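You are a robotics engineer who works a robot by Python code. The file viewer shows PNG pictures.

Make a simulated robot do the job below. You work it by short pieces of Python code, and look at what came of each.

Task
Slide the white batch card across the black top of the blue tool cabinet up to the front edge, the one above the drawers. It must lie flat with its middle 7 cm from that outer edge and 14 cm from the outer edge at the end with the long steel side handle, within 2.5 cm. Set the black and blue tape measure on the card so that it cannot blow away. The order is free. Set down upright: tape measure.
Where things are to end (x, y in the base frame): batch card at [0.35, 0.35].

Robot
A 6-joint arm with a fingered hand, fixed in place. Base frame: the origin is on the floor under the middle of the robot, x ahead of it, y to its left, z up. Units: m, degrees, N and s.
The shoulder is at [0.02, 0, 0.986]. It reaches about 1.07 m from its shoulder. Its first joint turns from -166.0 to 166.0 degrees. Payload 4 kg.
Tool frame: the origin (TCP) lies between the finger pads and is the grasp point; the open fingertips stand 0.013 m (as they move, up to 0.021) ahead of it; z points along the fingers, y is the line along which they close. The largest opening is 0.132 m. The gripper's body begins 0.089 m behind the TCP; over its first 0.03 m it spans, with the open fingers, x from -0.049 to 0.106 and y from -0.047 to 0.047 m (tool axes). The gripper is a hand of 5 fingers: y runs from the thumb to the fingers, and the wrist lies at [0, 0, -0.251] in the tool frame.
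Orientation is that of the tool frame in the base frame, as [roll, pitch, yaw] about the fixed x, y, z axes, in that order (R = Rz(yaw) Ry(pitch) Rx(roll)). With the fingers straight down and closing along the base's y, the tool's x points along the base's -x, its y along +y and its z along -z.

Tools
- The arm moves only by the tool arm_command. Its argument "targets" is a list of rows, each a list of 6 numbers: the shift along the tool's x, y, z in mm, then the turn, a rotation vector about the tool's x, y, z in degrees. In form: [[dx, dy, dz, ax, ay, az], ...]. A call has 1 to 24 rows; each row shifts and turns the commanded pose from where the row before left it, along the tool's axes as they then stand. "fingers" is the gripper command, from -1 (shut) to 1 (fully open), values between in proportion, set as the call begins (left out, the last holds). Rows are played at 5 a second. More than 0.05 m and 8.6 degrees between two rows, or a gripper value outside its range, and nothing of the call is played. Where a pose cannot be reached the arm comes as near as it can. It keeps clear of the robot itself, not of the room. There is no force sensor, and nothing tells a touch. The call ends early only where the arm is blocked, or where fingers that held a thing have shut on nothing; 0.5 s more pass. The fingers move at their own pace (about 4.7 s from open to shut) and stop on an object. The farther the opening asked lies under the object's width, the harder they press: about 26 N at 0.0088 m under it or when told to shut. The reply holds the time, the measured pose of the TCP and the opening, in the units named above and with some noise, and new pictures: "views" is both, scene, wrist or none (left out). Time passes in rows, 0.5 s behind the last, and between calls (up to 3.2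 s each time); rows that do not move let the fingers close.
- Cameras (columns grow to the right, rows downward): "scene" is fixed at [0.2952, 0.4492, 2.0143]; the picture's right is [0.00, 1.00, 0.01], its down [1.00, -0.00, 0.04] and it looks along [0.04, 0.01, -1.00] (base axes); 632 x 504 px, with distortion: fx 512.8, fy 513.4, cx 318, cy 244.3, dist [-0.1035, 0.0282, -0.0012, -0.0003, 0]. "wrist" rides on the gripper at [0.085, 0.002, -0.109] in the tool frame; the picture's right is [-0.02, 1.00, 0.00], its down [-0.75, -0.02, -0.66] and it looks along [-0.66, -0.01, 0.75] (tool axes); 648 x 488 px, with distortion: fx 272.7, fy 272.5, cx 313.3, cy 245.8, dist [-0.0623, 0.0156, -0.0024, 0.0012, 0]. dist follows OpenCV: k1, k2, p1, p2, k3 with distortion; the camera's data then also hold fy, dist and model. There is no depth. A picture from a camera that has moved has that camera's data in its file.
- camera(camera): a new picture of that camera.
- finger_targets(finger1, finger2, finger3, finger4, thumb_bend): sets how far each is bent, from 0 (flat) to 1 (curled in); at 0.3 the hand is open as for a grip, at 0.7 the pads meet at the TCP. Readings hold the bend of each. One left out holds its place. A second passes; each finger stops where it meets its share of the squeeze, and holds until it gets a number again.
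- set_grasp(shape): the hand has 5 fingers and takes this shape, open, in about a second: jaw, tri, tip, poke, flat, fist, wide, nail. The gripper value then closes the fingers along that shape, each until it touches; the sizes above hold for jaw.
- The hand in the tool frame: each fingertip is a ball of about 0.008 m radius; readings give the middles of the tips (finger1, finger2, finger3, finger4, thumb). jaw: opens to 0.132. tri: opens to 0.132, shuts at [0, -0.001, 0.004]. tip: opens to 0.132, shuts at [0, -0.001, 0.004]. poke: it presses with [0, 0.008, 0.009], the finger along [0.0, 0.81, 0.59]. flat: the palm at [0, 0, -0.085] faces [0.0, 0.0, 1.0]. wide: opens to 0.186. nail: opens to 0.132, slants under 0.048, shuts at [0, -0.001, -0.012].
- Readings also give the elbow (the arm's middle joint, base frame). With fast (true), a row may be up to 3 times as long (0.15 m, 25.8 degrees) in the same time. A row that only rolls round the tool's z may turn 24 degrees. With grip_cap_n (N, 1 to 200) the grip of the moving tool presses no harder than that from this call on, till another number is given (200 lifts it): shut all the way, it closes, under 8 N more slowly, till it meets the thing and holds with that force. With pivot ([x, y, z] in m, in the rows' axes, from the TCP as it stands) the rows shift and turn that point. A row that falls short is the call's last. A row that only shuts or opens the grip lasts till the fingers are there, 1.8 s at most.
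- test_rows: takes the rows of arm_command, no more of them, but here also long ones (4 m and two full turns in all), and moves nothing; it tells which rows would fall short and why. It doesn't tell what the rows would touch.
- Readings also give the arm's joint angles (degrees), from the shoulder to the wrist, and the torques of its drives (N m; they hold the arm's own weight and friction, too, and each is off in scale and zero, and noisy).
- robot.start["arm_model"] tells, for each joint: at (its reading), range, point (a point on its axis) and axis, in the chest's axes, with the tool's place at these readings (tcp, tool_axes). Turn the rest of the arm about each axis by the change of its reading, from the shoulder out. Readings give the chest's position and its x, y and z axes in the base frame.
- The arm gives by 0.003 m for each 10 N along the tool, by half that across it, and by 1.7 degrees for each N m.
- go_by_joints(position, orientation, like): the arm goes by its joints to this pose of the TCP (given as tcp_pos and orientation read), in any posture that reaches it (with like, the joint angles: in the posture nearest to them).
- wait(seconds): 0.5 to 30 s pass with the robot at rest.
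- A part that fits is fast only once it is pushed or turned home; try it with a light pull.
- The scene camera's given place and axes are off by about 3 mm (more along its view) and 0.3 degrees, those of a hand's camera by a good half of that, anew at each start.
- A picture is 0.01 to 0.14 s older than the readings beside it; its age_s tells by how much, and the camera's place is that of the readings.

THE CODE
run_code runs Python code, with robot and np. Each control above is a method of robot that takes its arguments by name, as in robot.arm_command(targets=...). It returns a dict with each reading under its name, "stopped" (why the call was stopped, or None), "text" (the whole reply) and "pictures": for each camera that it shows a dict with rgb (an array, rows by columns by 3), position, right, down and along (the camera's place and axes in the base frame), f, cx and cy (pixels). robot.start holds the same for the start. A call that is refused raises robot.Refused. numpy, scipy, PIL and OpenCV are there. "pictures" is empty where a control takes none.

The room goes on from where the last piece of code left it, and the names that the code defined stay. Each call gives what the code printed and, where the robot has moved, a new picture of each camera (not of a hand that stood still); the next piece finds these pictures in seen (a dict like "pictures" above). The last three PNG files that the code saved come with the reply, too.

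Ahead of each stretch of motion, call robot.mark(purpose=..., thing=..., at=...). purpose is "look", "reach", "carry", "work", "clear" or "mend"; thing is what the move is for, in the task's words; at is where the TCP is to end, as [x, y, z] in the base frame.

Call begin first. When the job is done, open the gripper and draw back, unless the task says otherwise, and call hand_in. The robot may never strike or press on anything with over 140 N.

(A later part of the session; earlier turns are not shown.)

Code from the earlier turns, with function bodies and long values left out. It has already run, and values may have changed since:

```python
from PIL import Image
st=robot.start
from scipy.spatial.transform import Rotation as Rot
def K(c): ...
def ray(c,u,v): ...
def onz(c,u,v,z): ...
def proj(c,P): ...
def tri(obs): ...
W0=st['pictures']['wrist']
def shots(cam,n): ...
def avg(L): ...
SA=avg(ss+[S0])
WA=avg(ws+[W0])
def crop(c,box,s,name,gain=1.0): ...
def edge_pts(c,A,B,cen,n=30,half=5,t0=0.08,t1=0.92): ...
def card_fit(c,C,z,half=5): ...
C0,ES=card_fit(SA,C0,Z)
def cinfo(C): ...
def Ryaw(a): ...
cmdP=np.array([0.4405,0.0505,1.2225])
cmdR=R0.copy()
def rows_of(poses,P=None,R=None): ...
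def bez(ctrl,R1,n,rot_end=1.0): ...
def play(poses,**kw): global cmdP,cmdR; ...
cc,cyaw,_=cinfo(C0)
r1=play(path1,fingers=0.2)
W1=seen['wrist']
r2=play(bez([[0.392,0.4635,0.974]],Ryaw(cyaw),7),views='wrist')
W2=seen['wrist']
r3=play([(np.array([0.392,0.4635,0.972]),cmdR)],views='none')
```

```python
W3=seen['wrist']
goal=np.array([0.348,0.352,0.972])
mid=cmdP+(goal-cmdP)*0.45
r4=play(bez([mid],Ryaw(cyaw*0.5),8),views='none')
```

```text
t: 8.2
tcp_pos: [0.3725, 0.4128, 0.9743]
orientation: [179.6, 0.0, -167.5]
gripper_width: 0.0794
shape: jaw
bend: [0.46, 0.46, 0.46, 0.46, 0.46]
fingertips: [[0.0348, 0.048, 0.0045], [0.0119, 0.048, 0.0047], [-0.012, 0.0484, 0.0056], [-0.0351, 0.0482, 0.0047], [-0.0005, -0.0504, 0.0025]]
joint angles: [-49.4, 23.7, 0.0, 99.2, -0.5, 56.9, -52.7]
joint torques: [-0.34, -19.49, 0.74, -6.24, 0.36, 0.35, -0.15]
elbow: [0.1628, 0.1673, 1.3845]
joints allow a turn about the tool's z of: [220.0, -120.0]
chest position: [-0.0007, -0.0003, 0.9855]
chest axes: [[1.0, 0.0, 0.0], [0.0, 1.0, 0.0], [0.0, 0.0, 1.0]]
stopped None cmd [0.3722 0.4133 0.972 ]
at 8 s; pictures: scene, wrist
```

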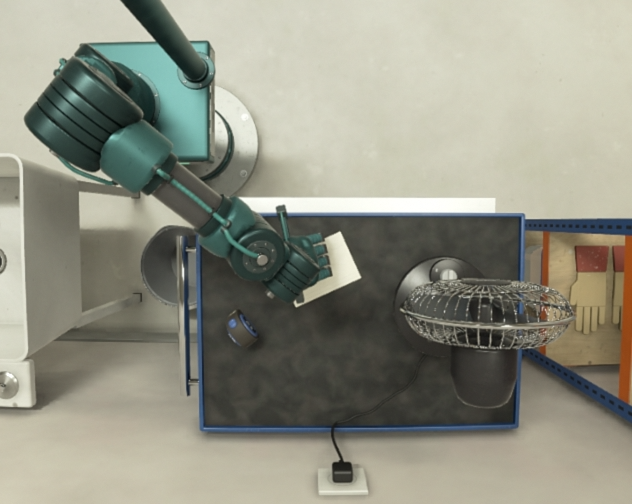

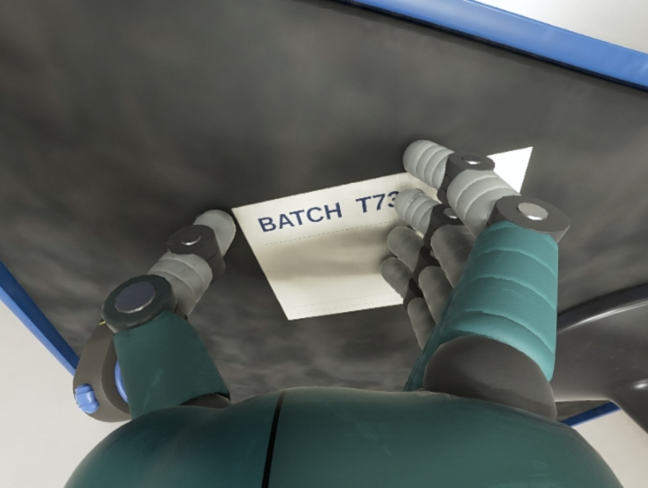

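```python
W4=seen['wrist'];S4=seen['scene']
crop(W4,(170,120,550,340),4,'w1.png')
crop(W4,(170,190,270,270),12,'w2.png',1.4)
a=np.abs(S4['rgb'].astype(float)-SA['rgb']).mean(2)
Image.fromarray(np.clip(a*4,0,255).astype(np.uint8)).crop((260,210,380,320)).resize((960,880),Image.NEAREST).save('d.png')
for z in (0.96,0.962,0.964):
    a=onz(W4,231.5,208.3,z);b=onz(W4,532.5,146.3,z);c=onz(W4,288,319.5,z)
    print(z,a,b,c,np.linalg.norm(a-b),np.linalg.norm(c-a))
print(W4['position'],W3['position'],W2['position'])
```

```text
0.96 [0.3779 0.3699 0.96  ] [0.3146 0.5088 0.96  ] [0.4768 0.4144 0.96  ] 0.15267625825344722 0.10846456298050322
0.962 [0.3765 0.3704 0.962 ] [0.3142 0.507  0.962 ] [0.4738 0.4141 0.962 ] 0.15022165603072293 0.10672075971715103
0.964 [0.3751 0.3708 0.964 ] [0.3138 0.5052 0.964 ] [0.4708 0.4139 0.964 ] 0.14776705380799873 0.10497695645379887
[0.2893 0.3967 1.0844] [0.3147 0.4282 1.0846] [0.3138 0.4305 1.0852]
at 8 s; pictures: w1.png, w2.png, d.png
```

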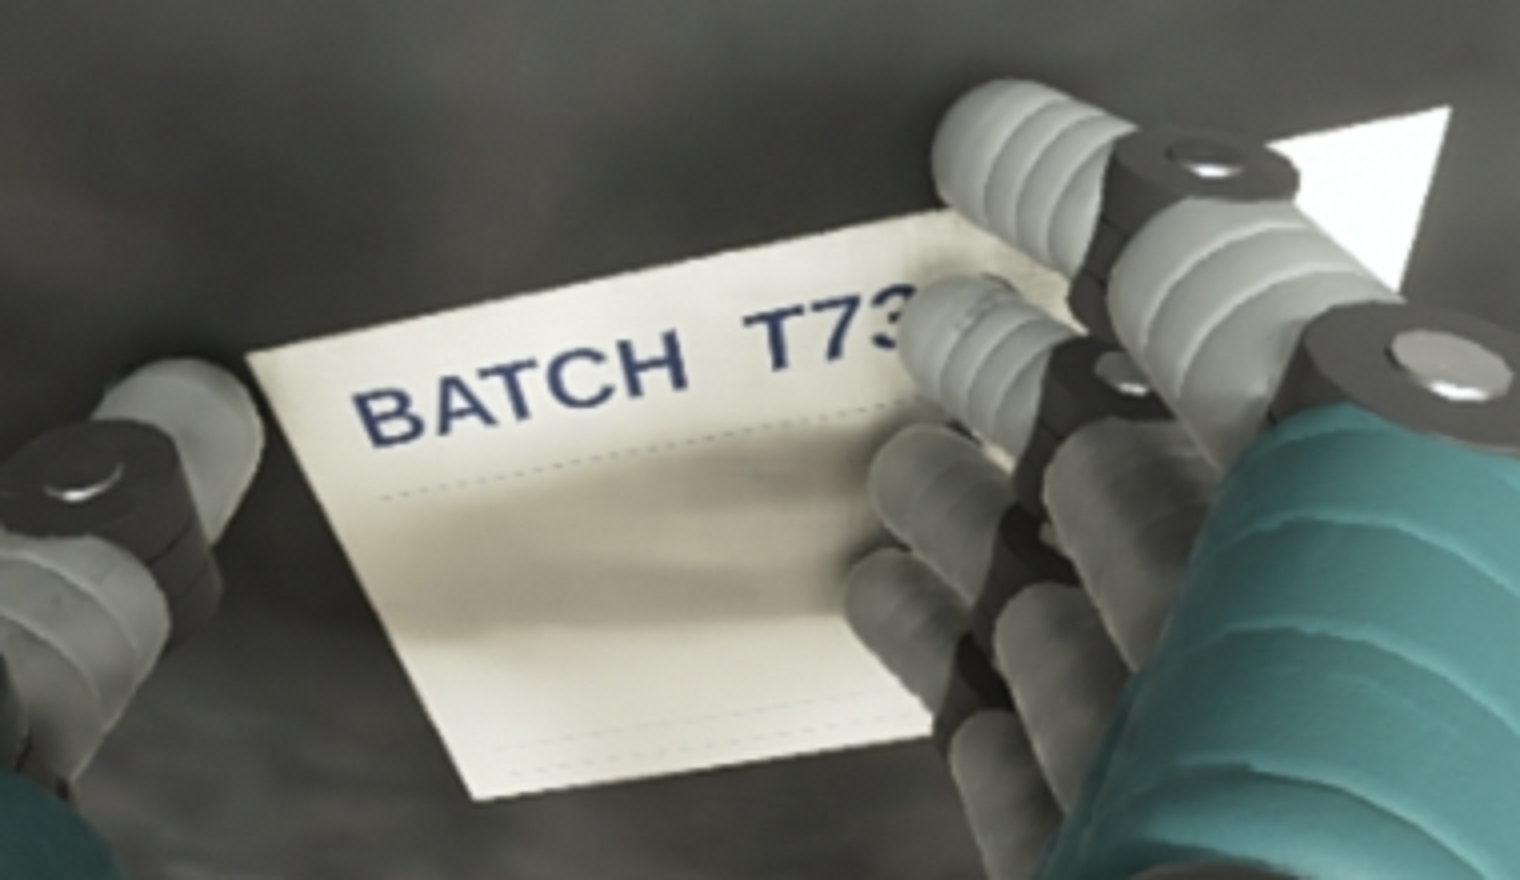

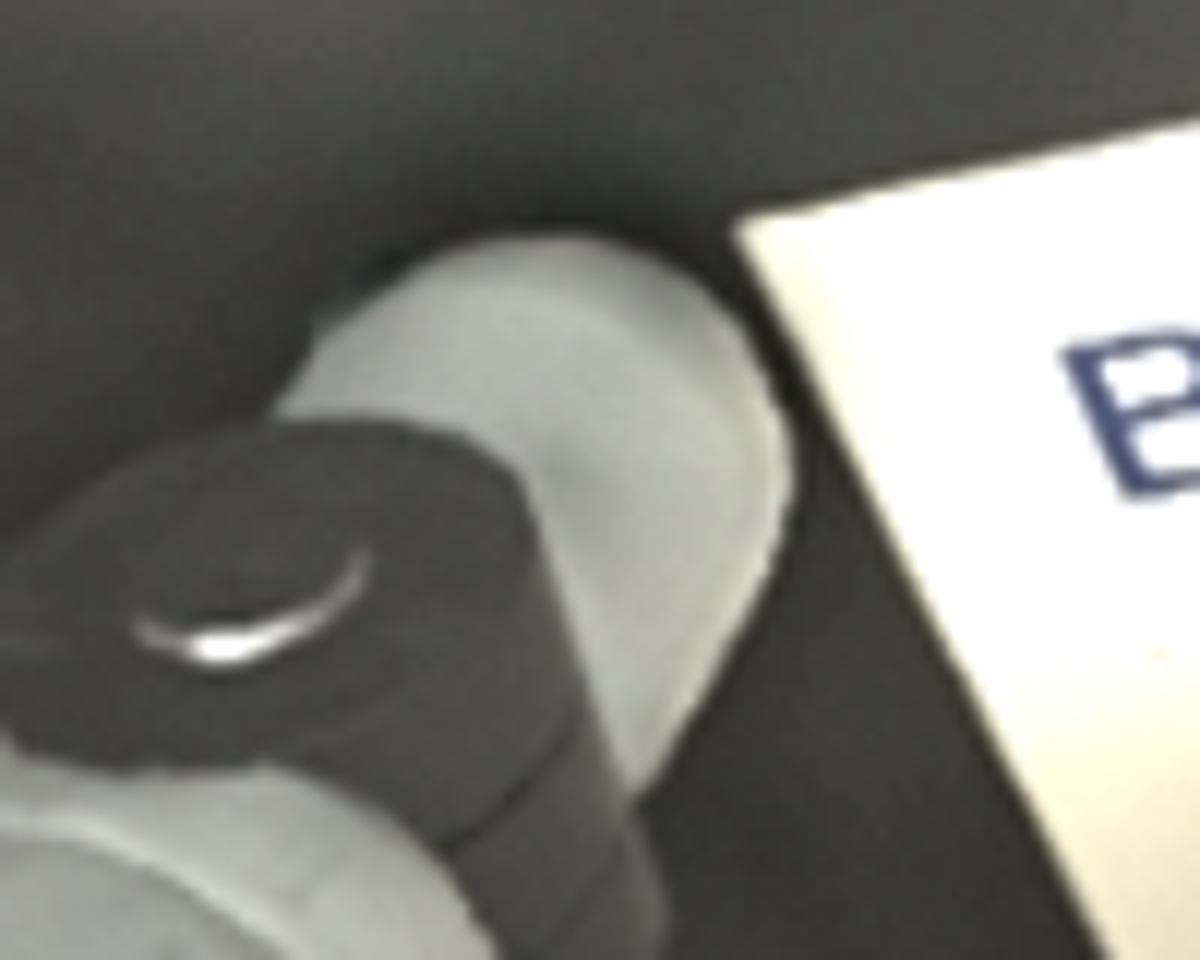

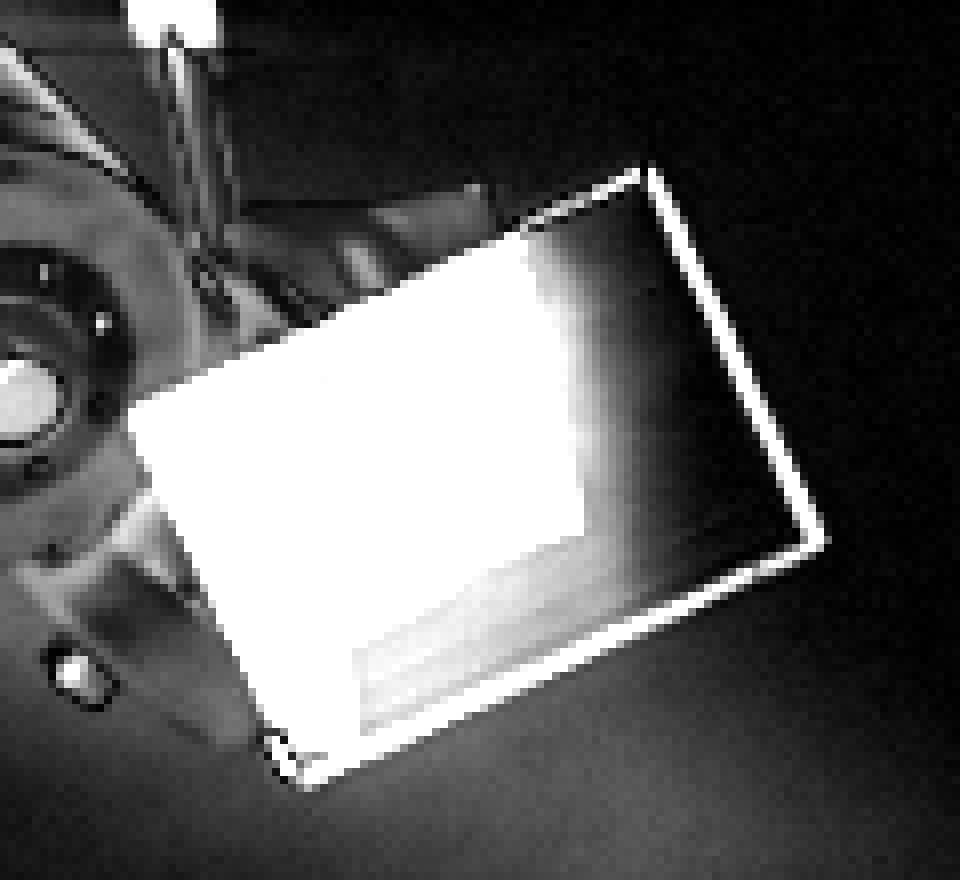

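```python
def Rof(r): return Rot.from_euler('xyz',r['orientation'],degrees=True).as_matrix()
Rm=Rof(st);WT=dict(W0)
WT['position']=np.array([0.085,0.002,-0.109])
for k in('right','down','along'): WT[k]=Rm.T@W0[k]
def onx(c,u,v,x):
    d=ray(c,u,v); return c['position']+d*(x-c['position'][0])/d[0]
print('tips',proj(WT,np.array(r2['fingertips'])), proj(WT,np.array(st['fingertips'])))
for x in (0.044,0.046,0.048):
    print(x,'mid',onx(WT,531,211,x),onx(WT,470,160,x-0.001),'open',onx(WT,531.5,211,x),onx(WT,507.5,161,x-0.001))
for x in (0.011,0.013,0.015):
    print(x,'thumb mid',onx(WT,133,296,x),onx(WT,191,238,x-0.001),'open',onx(WT,152,290,x),onx(WT,152,236,x-0.001))
crop(W2,(370,125,510,305),7,'w1.png',1.1)
crop(W2,(170,195,250,275),12,'w2.png',1.2)
crop(WA,(110,190,210,300),10,'w3.png',1.1)
```

```text
tips [[418.7703 159.672 ]
 [408.0746 204.2034]
 [398.4845 239.6049]
 [390.8209 270.2252]
 [215.9886 229.9802]] [[477.5969 158.6567]
 [461.9657 202.9085]
 [445.6468 240.0172]
 [434.7046 267.2232]
 [167.8186 229.4532]]
0.044 mid [ 0.044   0.0598 -0.0495] [ 0.043   0.0587 -0.0146] open [ 0.044   0.06   -0.0495] [ 0.043   0.0724 -0.0157]
0.046 mid [ 0.046   0.057  -0.0524] [ 0.045   0.056  -0.0191] open [ 0.046   0.0571 -0.0524] [ 0.045   0.069  -0.0201]
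0.048 mid [ 0.048   0.0542 -0.0553] [ 0.047   0.0533 -0.0236] open [ 0.048   0.0543 -0.0553] [ 0.047   0.0657 -0.0245]
0.011 thumb mid [ 0.011  -0.0636 -0.05  ] [ 0.01   -0.0539 -0.0167] open [ 0.011  -0.0577 -0.0473] [ 0.01   -0.0729 -0.0148]
0.013 thumb mid [ 0.013  -0.0618 -0.0516] [ 0.012  -0.0524 -0.0191] open [ 0.013  -0.0561 -0.049 ] [ 0.012  -0.0709 -0.0173]
0.015 thumb mid [ 0.015  -0.06   -0.0532] [ 0.014  -0.0509 -0.0216] open [ 0.015  -0.0545 -0.0506] [ 0.014  -0.0689 -0.0198]
at 8 s; pictures: w1.png, w2.png, w3.png
```

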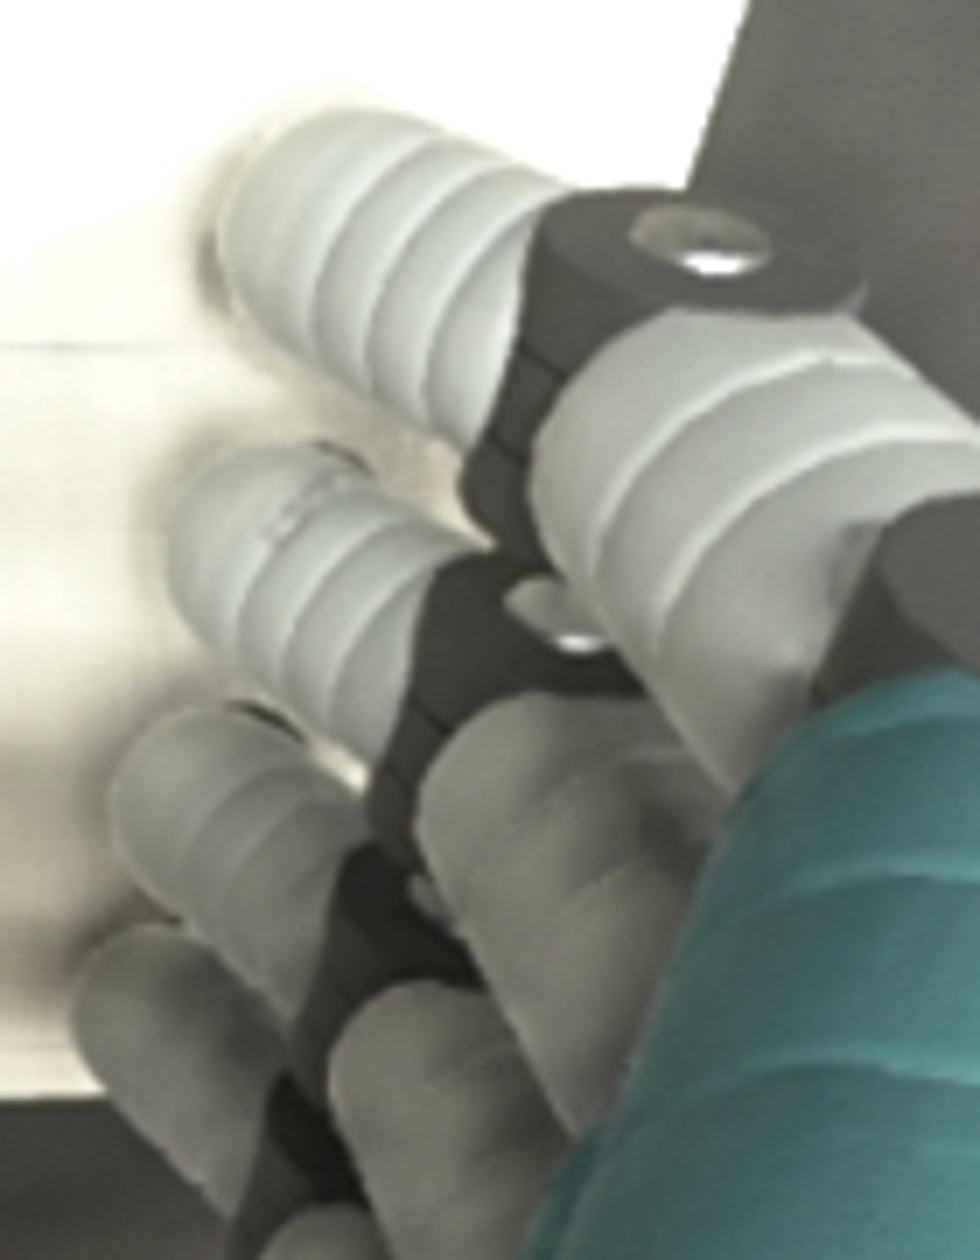

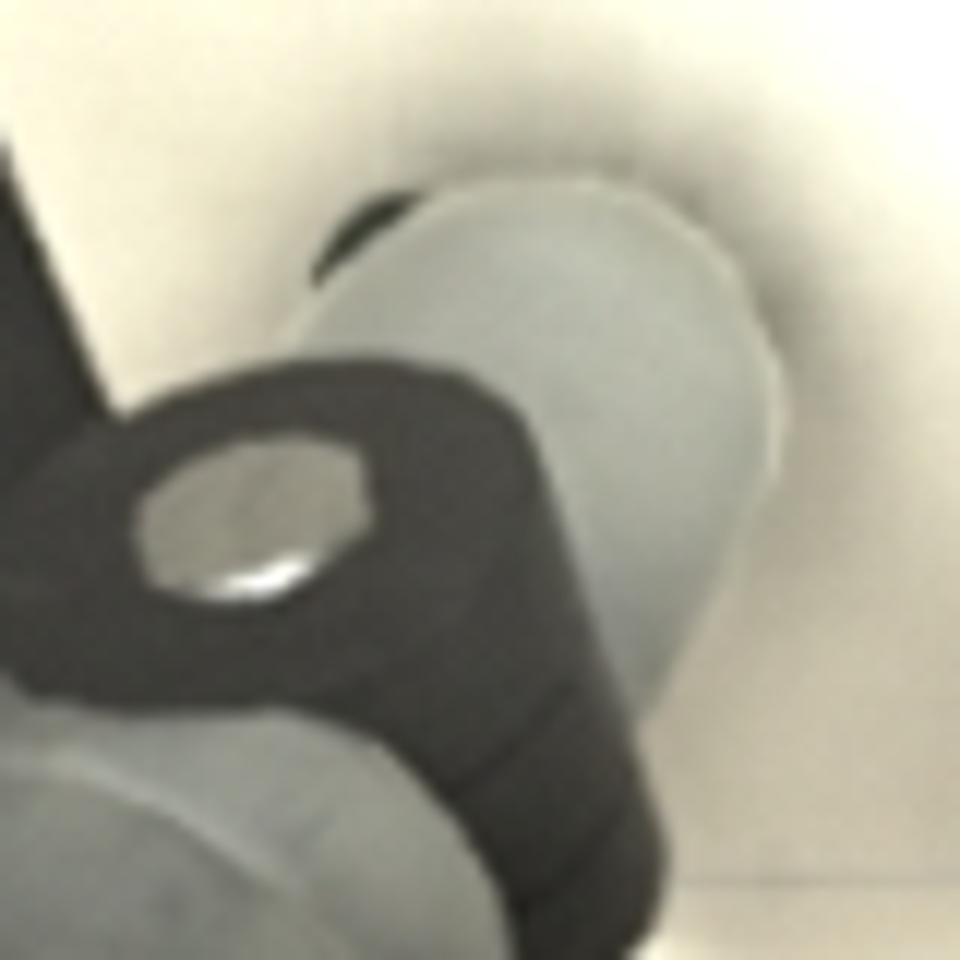

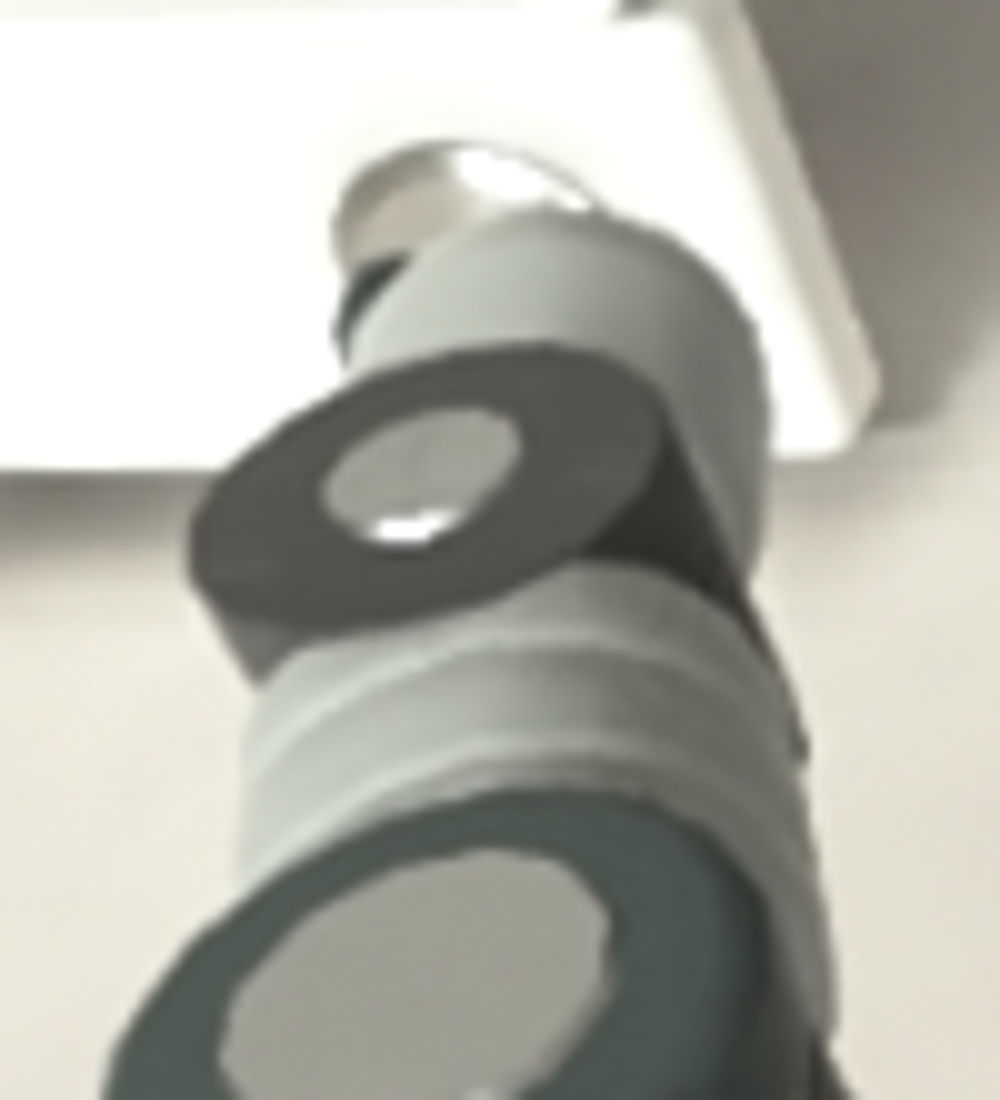

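```python
am=st['arm_model']
def fk(q):
    pts=np.array(am['point'],float);ax=np.array(am['axis'],float);tcp=np.array(am['tcp']);T=np.array(am['tool_axes']).T
    for i in range(7):
        if i==2: continue
        Rr=Rot.from_rotvec(ax[i]/np.linalg.norm(ax[i])*np.radians(q[i]-am['at'][i])).as_matrix()
        pts[i+1:]=(pts[i+1:]-pts[i])@Rr.T+pts[i];ax[i+1:]=ax[i+1:]@Rr.T;tcp=Rr@(tcp-pts[i])+pts[i];T=Rr@T
    o=np.array([0,0,0.9855]);return pts+o,ax,tcp+o,T
def free(q):
    t4=-8.39*np.cos(np.radians(q[1]+q[3]-90))
    return np.array([-0.2,t4-4.51-30.6*(np.sin(np.radians(q[1]+5.07))-0.1438),0,t4,0.03,0,-0.09])
def force(r,pt):
    q=r['joint angles'];pts,ax,tcp,T=fk(q);P=tcp+T@pt
    J=np.array([np.cross(ax[i],P-pts[i]) for i in range(7)]);w=1/np.array([.2,.3,1e9,.2,.08,.08,.05])
    d=np.array(r['joint torques'])-free(q)
    F=np.linalg.lstsq(-J*w[:,None],d*w,rcond=None)[0];return F,(-J@F-d)*w,tcp
for r in (r1,r2,r3,r4):
    for y in (0.047,0,-0.05): print(r['t'],y,*force(r,np.array([0,y,0.013])))
Z=0.9625
Cs=np.array([onz(SA,*p,Z) for p in proj(SA,C0)]);print(cinfo(Cs))
C4,_=card_fit(W4,np.array([onz(W4,231.5,208.3,Z),onz(W4,532.5,146.3,Z),onz(W4,532.5,146.3,Z)+onz(W4,288,319.5,Z)-onz(W4,231.5,208.3,Z),onz(W4,288,319.5,Z)]),Z)
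print(C4,cinfo(C4))
# tape measure: button and label
print('button',tri([(SA,210+315/14-.5,295+400/14-.5),(W4,87,398)]))
lab=[(368,383),(653,657),(524,817),(187,540)]
lc=np.mean(lab,0)/7+[0,170]-.5
print('label',tri([(SA,210+553/14-.5,295+420/14-.5),(W1,*lc)]))
crop(W4,(40,290,170,440),7,'w1.png',1.4)
crop(W4,(330,0,648,130),4,'w2.png',1.1)
```

```text
3.7 0.047 [ 0.0109 -0.2003 -0.0076] [-0.4801  0.0899 -0.     -0.1831  0.6114  0.1282 -0.1303] [0.3916 0.4656 1.0211]
3.7 0 [-0.0069 -0.2014  0.0172] [-0.4583  0.1406 -0.     -0.1609  0.6022  0.0906 -0.2002] [0.3916 0.4656 1.0211]
3.7 -0.05 [-0.0147 -0.1909  0.0381] [-0.4439  0.1791 -0.     -0.1228  0.5687  0.0911 -0.294 ] [0.3916 0.4656 1.0211]
5.5 0.047 [-0.47   -0.1778  1.736 ] [ 0.0277 -0.4482 -0.      0.5732 -0.0112 -0.3656 -0.1223] [0.391  0.4637 0.9749]
5.5 0 [-0.4928  0.0095  1.7381] [ 0.3104 -0.5547 -0.      0.6579 -0.3522 -0.3836 -0.5988] [0.391  0.4637 0.9749]
5.5 -0.05 [-0.4222  0.2273  1.6795] [ 0.4786 -0.7784 -0.      0.7998 -0.7459 -0.1435 -0.8919] [0.391  0.4637 0.9749]
6.1 0.047 [-0.9413 -0.612   3.7515] [-0.5916  0.2924 -0.     -0.4847  0.6274  0.3521  0.0545] [0.3916 0.4641 0.9744]
6.1 0 [-1.0354 -0.2339  3.8367] [ 0.0681  0.2211 -0.     -0.2623 -0.078   0.1524 -0.9978] [0.3916 0.4641 0.9744]
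6.1 -0.05 [-0.9315  0.2359  3.7837] [ 0.5138 -0.1266 -0.      0.0921 -0.9457  0.5244 -1.7501] [0.3916 0.4641 0.9744]
8.2 0.047 [-0.0375  0.692   3.1906] [ 1.9673 -1.862  -0.      2.6413 -1.969  -1.5314  1.0948] [0.3716 0.4132 0.9742]
8.2 0 [0.0415 1.0261 3.0771] [ 2.4179 -2.3422 -0.      2.6562 -2.2848 -1.6557  1.2016] [0.3716 0.4132 0.9742]
8.2 -0.05 [0.1287 1.3257 2.8957] [ 2.8676 -2.9357 -0.      2.5338 -2.4932 -1.8098  1.6148] [0.3716 0.4132 0.9742]
(array([0.391 , 0.4657, 0.9625]), np.float64(24.885316991483663), [0.1487, 0.1058, 0.1486, 0.1057])
[[0.3762 0.3701 0.9625]
 [0.314  0.5065 0.9625]
 [0.4108 0.5506 0.9625]
 [0.4731 0.4141 0.9625]] (array([0.3935, 0.4603, 0.9625]), np.float64(24.525527675575123), [0.1499, 0.1063, 0.1501, 0.1064])
button (array([0.49  , 0.2945, 1.0259]), [array([-0.19, -0.09]), array([0.8 , 0.12])])
label (array([0.4969, 0.3232, 1.0007]), [array([-0.87, -0.52]), array([3.01, 1.76])])
at 8 s; pictures: w1.png, w2.png
```

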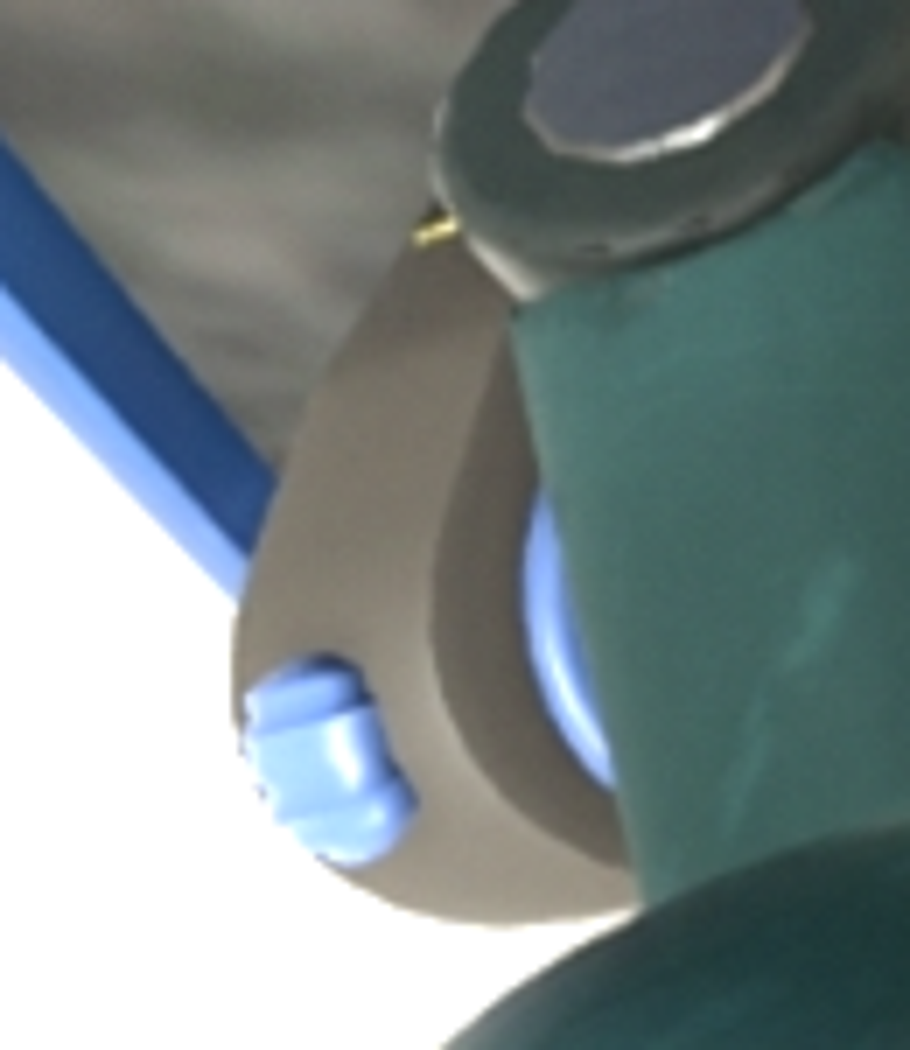

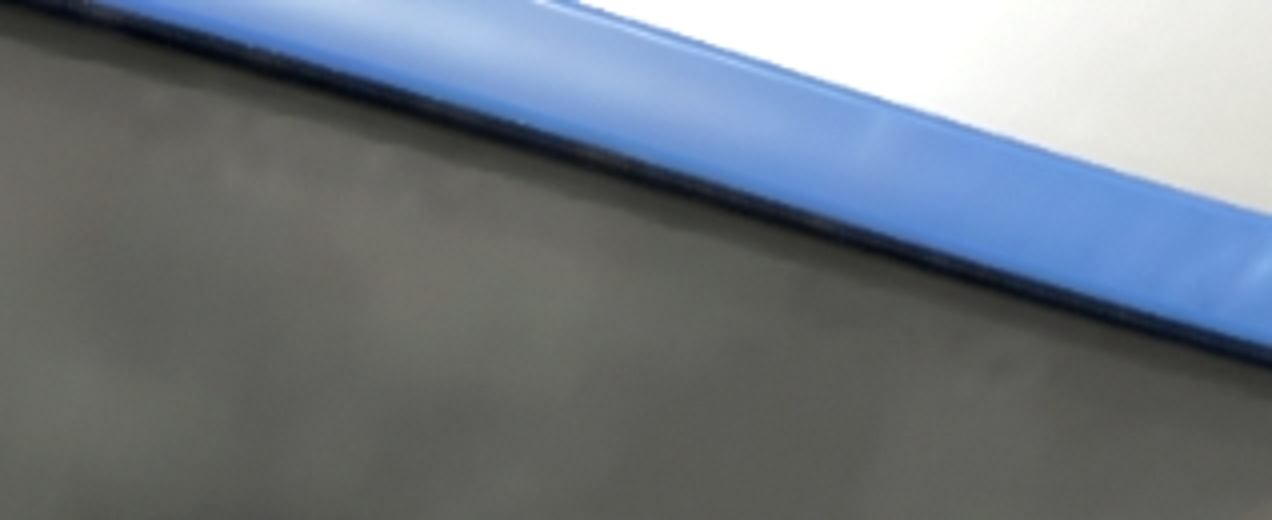

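```python
def Rt(psi,a=10): return Ryaw(psi)@Rot.from_euler('x',a,degrees=True).as_matrix()
cardc=np.array([0.392,0.4615,0.9625]);cardyaw=24.5
ey=lambda a:np.array([-np.sin(np.radians(a)),np.cos(np.radians(a)),0])
F=cardc+0.03*ey(cardyaw)
psi=cyaw*0.5
T=F+[0,0,0.008]-Rt(psi)@np.array([0,0.102,-0.013]);print(T)
robot.mark(purpose="mend",thing="white batch card",at=[float(x) for x in T])
r5=play(bez([cmdP+[0,0,0.03],[T[0],T[1],1.005]],Rt(psi),6),fingers=1,views='none')
r6=robot.set_grasp(shape='wide');print(r6['text'])
```

```text
[0.4017 0.3885 0.9754]
t: 9.9
tcp_pos: [0.4005, 0.389, 1.0052]
orientation: [-170.0, 0.1, -167.6]
gripper_width: 0.132
shape: jaw
bend: [0.3, 0.3, 0.3, 0.29, 0.3]
fingertips: [[0.0353, 0.0737, 0.0054], [0.0116, 0.0744, 0.0054], [-0.0121, 0.0742, 0.0049], [-0.0346, 0.0751, 0.0057], [-0.0002, -0.0757, 0.0035]]
joint angles: [-52.3, 26.2, 0.0, 90.6, 21.1, 68.3, -69.4]
joint torques: [-1.1, -23.27, 0.83, -7.7, 0.35, 0.19, -0.17]
elbow: [0.1644, 0.1868, 1.3753]
joints allow a turn about the tool's z of: [240.0, -100.0]
chest position: [-0.0007, -0.0003, 0.9855]
chest axes: [[1.0, 0.0, 0.0], [0.0, 1.0, 0.0], [0.0, 0.0, 1.0]]
stopped None cmd [0.4017 0.3885 1.005 ]
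t: 10.8
tcp_pos: [0.4001, 0.3887, 1.0052]
orientation: [-169.9, 0.1, -167.6]
gripper_width: 0.1838
shape: wide
bend: [0.03, 0.02, 0.02, 0.04, 0.0]
fingertips: [[0.0348, 0.1018, -0.012], [0.0115, 0.1023, -0.0118], [-0.0118, 0.1019, -0.0119], [-0.0347, 0.1, -0.0111], [-0.0002, -0.1008, -0.0145]]
joint angles: [-52.3, 26.2, 0.0, 90.7, 21.3, 68.2, -69.5]
joint torques: [-0.34, -23.35, 1.1, -7.51, 0.3, 0.08, -0.09]
elbow: [0.1644, 0.1868, 1.3753]
chest position: [-0.0007, -0.0003, 0.9855]
chest axes: [[1.0, 0.0, 0.0], [0.0, 1.0, 0.0], [0.0, 0.0, 1.0]]
at 11 s; pictures: scene, wrist
```

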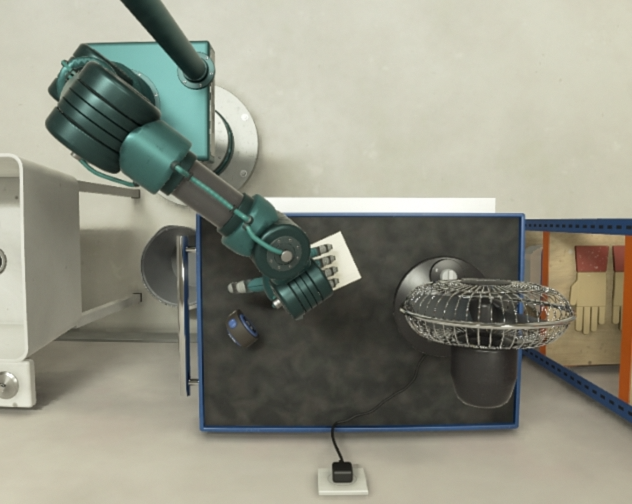

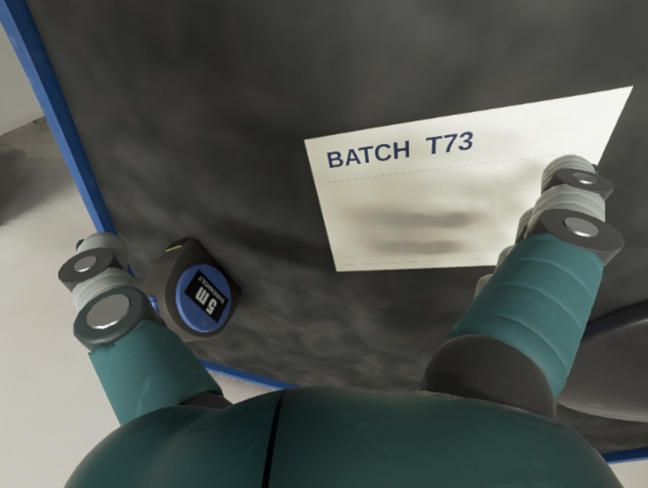

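```python
W6=seen['wrist'];S6=seen['scene']
r7=play(bez([[T[0],T[1],0.971]],Rt(psi),5),views='wrist')
W7=r7['pictures']['wrist']
f7=force(r7,np.array([0,0.103,-0.004]));print(f7)
P7,R7=cmdP.copy(),cmdR.copy()
def slide_pose(s,c0,c1,dyaw,P,R):
    Q=Rot.from_euler('z',dyaw*s,degrees=True).as_matrix()
    return c0+(c1-c0)*s+Q@(P-c0),Q@R
def ease(n,a=0,b=1): 
    t=np.arange(1,n+1)/n;return a+(b-a)*(0.4*t+0.6*(1-np.cos(np.pi*t))/2)
goalc=np.array([0.348,0.352,0.9625])
if 2<f7[0][2]<20:
    robot.mark(purpose="work",thing="white batch card",at=[float(x) for x in slide_pose(1,cardc,goalc,-cardyaw,P7,R7)[0]])
    r8=play([slide_pose(s,cardc,goalc,-cardyaw,P7,R7) for s in ease(5,0,0.22)],views='none')
    print(force(r8,np.array([0,0.103,-0.004])))
Image.fromarray(W7['rgb']).save('w1.png')
```

```text
t: 12.3
tcp_pos: [0.4006, 0.3883, 0.9727]
orientation: [-170.3, 0.0, -167.6]
gripper_width: 0.1855
shape: wide
bend: [0.02, 0.01, 0.01, 0.03, 0.0]
fingertips: [[0.034, 0.1021, -0.0136], [0.0121, 0.1033, -0.0122], [-0.0124, 0.1037, -0.0141], [-0.0354, 0.1005, -0.0122], [-0.0001, -0.1029, -0.0169]]
joint angles: [-51.7, 27.5, 0.0, 93.9, 17.4, 63.7, -65.9]
joint torques: [-0.32, -22.81, 1.07, -6.26, 0.22, 0.03, -0.11]
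elbow: [0.1721, 0.1909, 1.3691]
joints allow a turn about the tool's z of: [230.0, -100.0]
chest position: [-0.0007, -0.0003, 0.9855]
chest axes: [[1.0, 0.0, 0.0], [0.0, 1.0, 0.0], [0.0, 0.0, 1.0]]
stopped None cmd [0.4017 0.3885 0.971 ]
(array([-0.0759,  0.3287,  1.8504]), array([ 1.3768,  0.6472, -0.    , -0.7341, -1.3552,  0.6391,  0.4006]), array([0.4016, 0.389 , 0.9729]))
at 12 s; pictures: scene, wrist, w1.png
```

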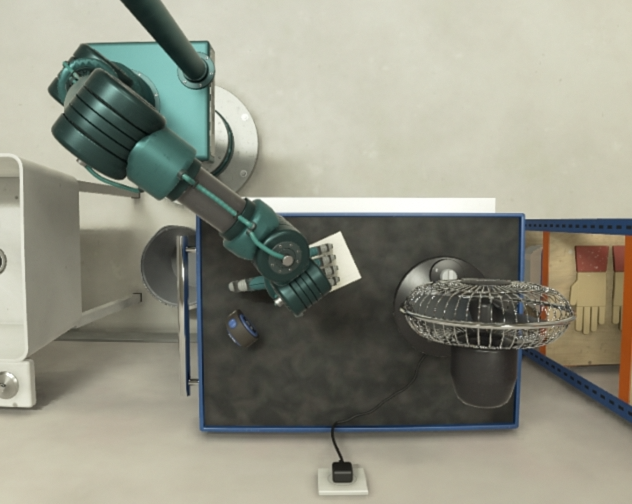

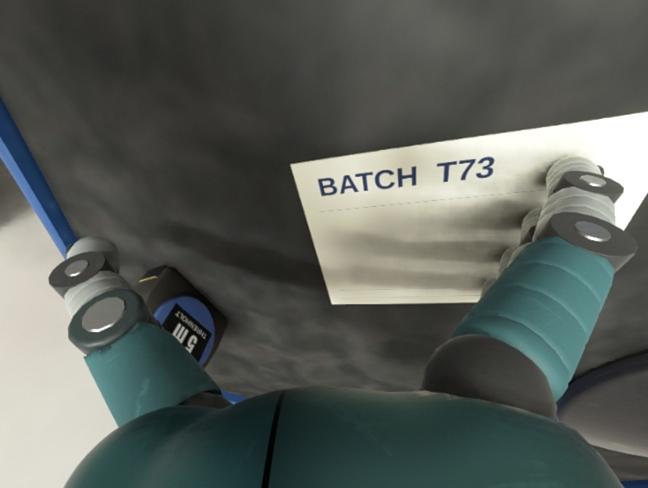

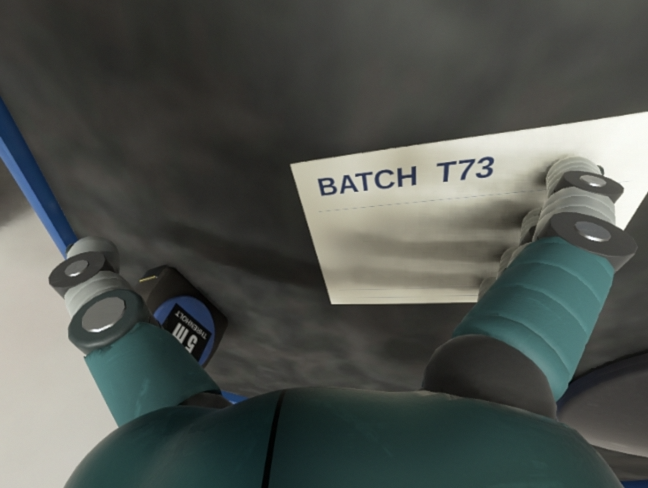

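```python
P7=cmdP-[0,0,0.0025]
robot.mark(purpose="work",thing="white batch card",at=[float(x) for x in slide_pose(1,cardc,goalc,-cardyaw,P7,R7)[0]])
r8=play([(P7,R7)]+[slide_pose(s,cardc,goalc,-cardyaw,P7,R7) for s in ease(5,0,0.22)],views='none')
print(force(r8,np.array([0,0.103,-0.004])))
```

```text
t: 14.1
tcp_pos: [0.3844, 0.3641, 0.9702]
orientation: [-171.0, -0.1, -173.0]
gripper_width: 0.1855
shape: wide
bend: [0.02, 0.02, 0.02, 0.03, 0.0]
fingertips: [[0.034, 0.1021, -0.0136], [0.0124, 0.102, -0.0128], [-0.0124, 0.1037, -0.0141], [-0.0354, 0.1005, -0.0122], [-0.0001, -0.1029, -0.0169]]
joint angles: [-50.4, 24.3, 0.0, 99.5, 13.9, 61.8, -58.5]
joint torques: [-0.58, -20.61, 1.03, -6.0, 0.47, 0.3, -0.17]
elbow: [0.1618, 0.1727, 1.3834]
joints allow a turn about the tool's z of: [230.0, -110.0]
chest position: [-0.0007, -0.0003, 0.9855]
chest axes: [[1.0, 0.0, 0.0], [0.0, 1.0, 0.0], [0.0, 0.0, 1.0]]
stopped None cmd [0.3851 0.3638 0.9685]
(array([0.154 , 1.0537, 2.2023]), array([ 3.3985, -0.5627, -0.    ,  1.0382, -3.5385, -0.3629,  1.0283]), array([0.385 , 0.3649, 0.9714]))
at 14 s; pictures: scene, wrist
```

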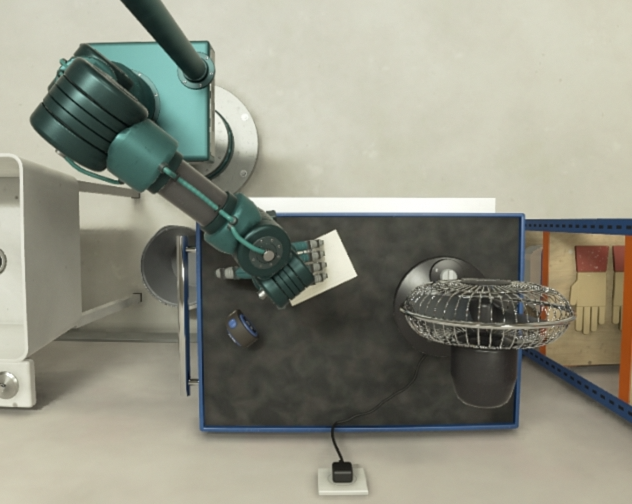

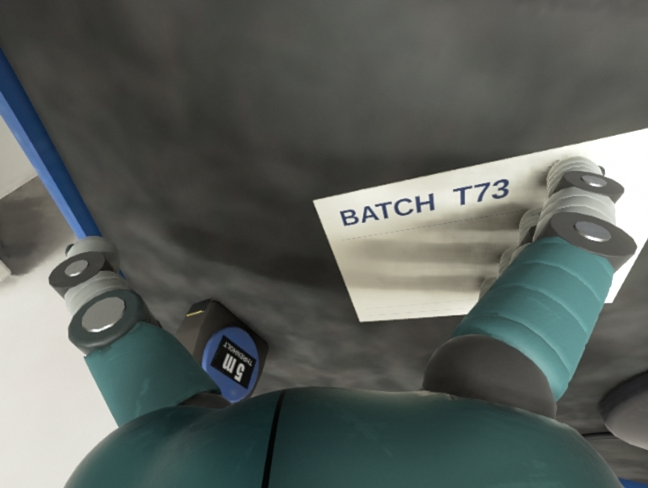

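```python
W8=seen['wrist'];S8=seen['scene']
from scipy.optimize import least_squares
def corners(x,y,a,z,L=0.149,Wd=0.106):
    e=ey(a);ex=np.array([e[1],-e[0],0]);c=np.array([x,y,z])
    return np.array([c-ex*Wd/2-e*L/2,c-ex*Wd/2+e*L/2,c+ex*Wd/2+e*L/2,c+ex*Wd/2-e*L/2])
def card_pose(c,g,z=0.9605,halves=(5,3,3)):
    g=np.array(g,float)
    for h in halves:
        C=corners(*g,z);pts=[]
        for i in range(4):
            for p in edge_pts(c,C[i],C[(i+1)%4],C.mean(0),n=50,half=h,t0=0.04,t1=0.96): pts.append((i,onz(c,*p,z)))
        def res(g):
            C=corners(*g,z)
            return [1000*np.cross((C[(i+1)%4]-C[i])/np.linalg.norm(C[(i+1)%4]-C[i]),P-C[i])[2] for i,P in pts]
        o=least_squares(res,g,loss='cauchy',f_scale=1.5 if h>3 else 0.5,x_scale=[0.001,0.001,1]);g=o.x
    return g,len(pts),float(np.median(np.abs(o.fun)))
for n,c,g in (('0',SA,(0.391,0.466,25)),('4',S4,(0.39,0.463,25)),('6',S6,(0.39,0.463,25)),('8',S8,(0.386,0.452,26))): print(n,card_pose(c,g))
crop(S8,(200,200,380,320),7,'s1.png')
crop(W8,(460,130,648,330),6,'w1.png')
```

```text
0 (array([ 0.3913,  0.4657, 24.9534]), 200, 0.19516266123301498)
4 (array([ 0.3906,  0.4623, 24.3649]), 111, 0.028696363980262526)
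6 (array([ 0.3906,  0.4625, 24.4586]), 91, 0.19102823855586537)
8 (array([ 0.3874,  0.4539, 24.9638]), 116, 0.015607724004567834)
at 14 s; pictures: s1.png, w1.png
```

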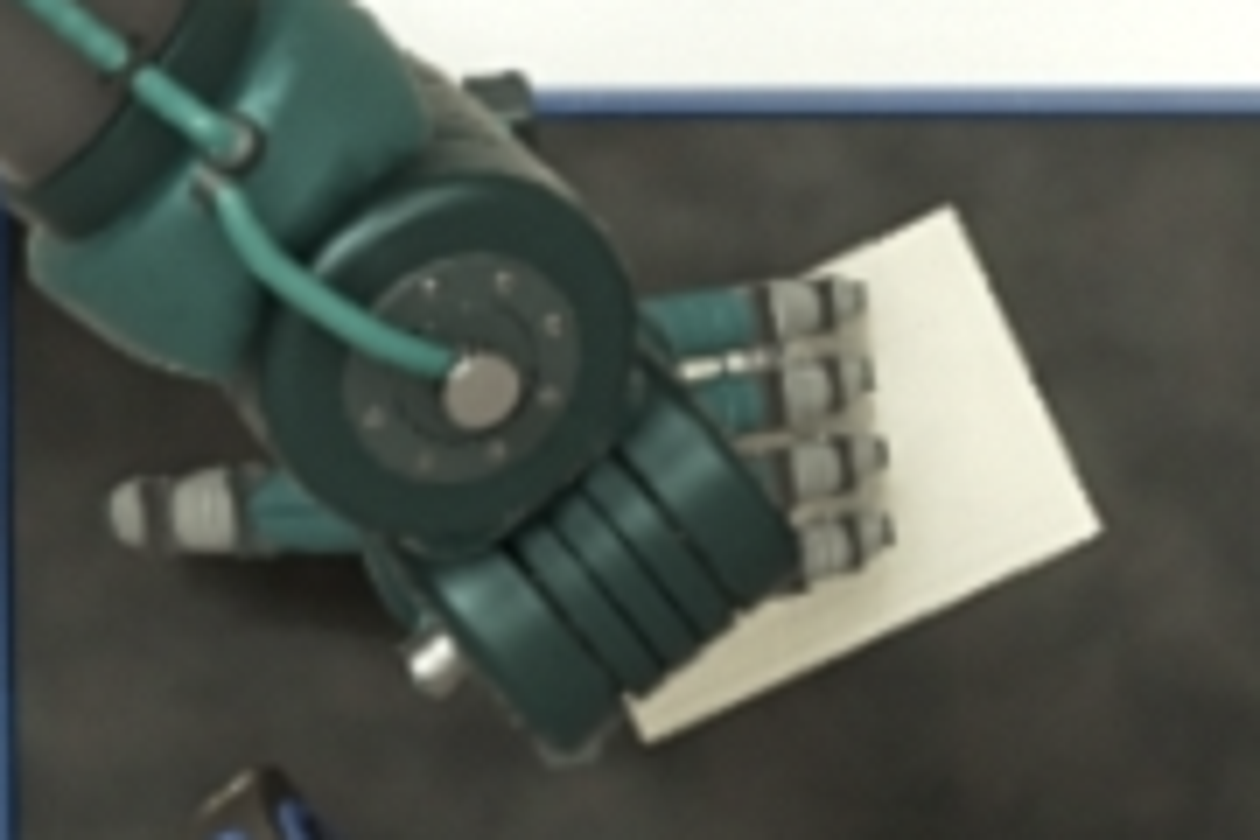

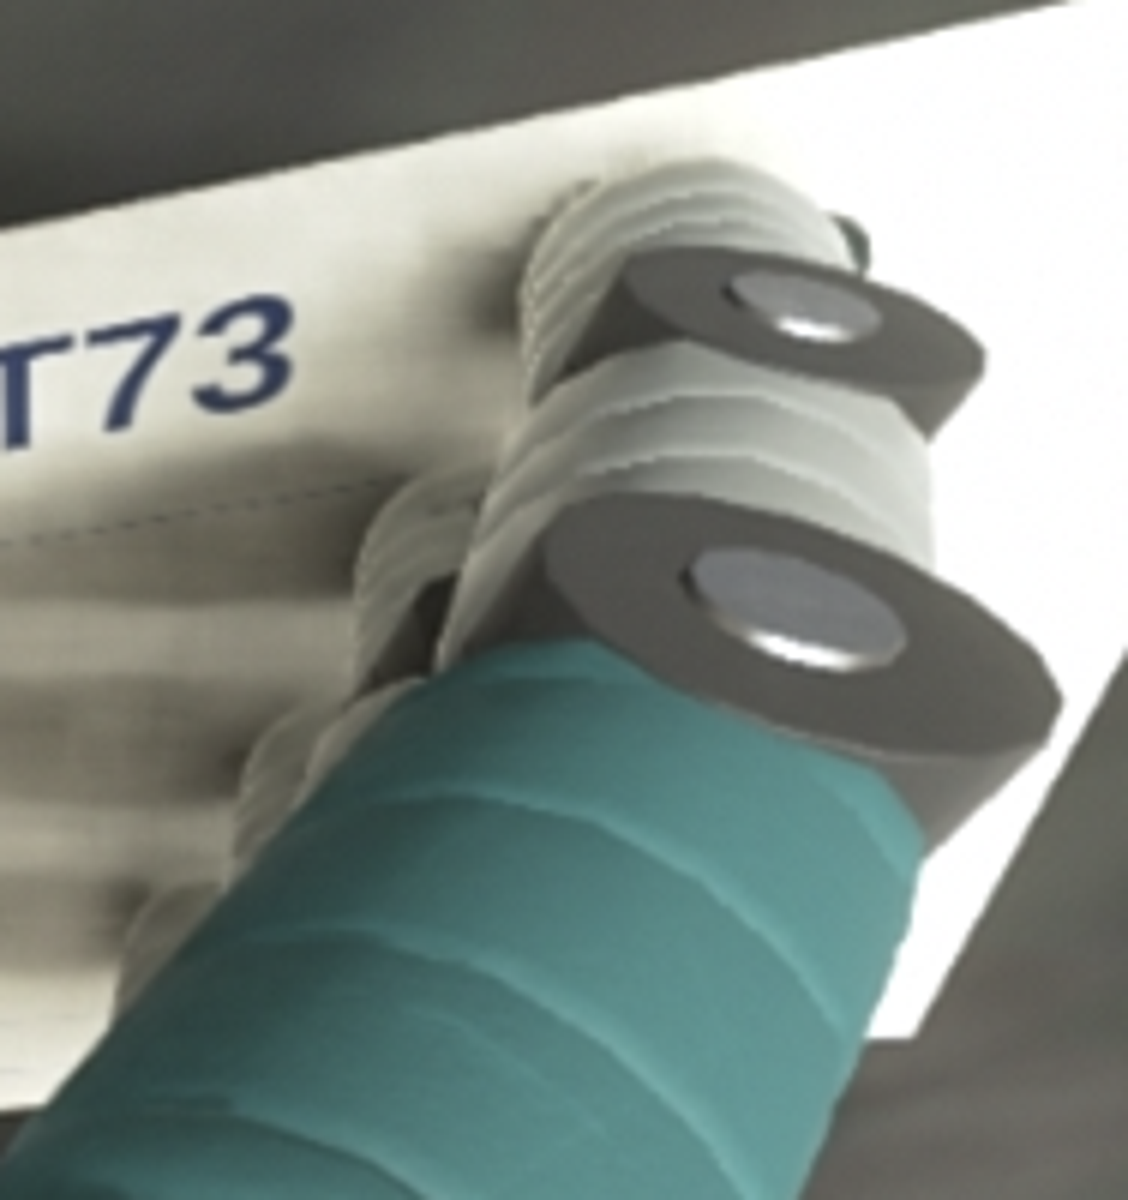

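```python
c8=np.array([0.388,0.453,0.9605]);goalc=np.array([0.348,0.352,0.9605])
P8=cmdP-[0,0,0.004];R8=cmdR@Rot.from_euler('x',1.7,degrees=True).as_matrix()
r9=play([((P8+cmdP)/2,cmdR@Rot.from_euler('x',0.85,degrees=True).as_matrix()),(P8,R8)]+[slide_pose(s,c8,goalc,-25,P8,R8) for s in ease(3,0,0.27)],views='none')
print(force(r9,np.array([0,0.103,-0.004])))
```

```text
t: 15.6
tcp_pos: [0.3658, 0.3408, 0.9698]
orientation: [-170.8, 0.3, -179.6]
gripper_width: 0.1858
shape: wide
bend: [0.01, 0.02, 0.03, 0.02, 0.0]
fingertips: [[0.0355, 0.1024, -0.0138], [0.0122, 0.1035, -0.0125], [-0.0122, 0.1019, -0.0118], [-0.0356, 0.1024, -0.0138], [-0.0001, -0.1029, -0.0169]]
joint angles: [-50.0, 21.2, 0.0, 105.0, 12.4, 60.1, -50.7]
joint torques: [1.01, -13.14, 0.95, -0.73, 0.91, 1.53, -0.16]
elbow: [0.149, 0.1531, 1.3926]
joints allow a turn about the tool's z of: [220.0, -120.0]
chest position: [-0.0008, -0.0003, 0.9855]
chest axes: [[1.0, 0.0, 0.0001], [0.0, 1.0, 0.0], [-0.0001, 0.0, 1.0]]
stopped None cmd [0.3638 0.3375 0.9645]
(array([ 0.6946,  4.9727, 12.3205]), array([ 0.9697, -0.8448, -0.    ,  1.2147, -0.8336, -0.9354, -0.1981]), array([0.3647, 0.3409, 0.9696]))
at 16 s; pictures: scene, wrist
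```

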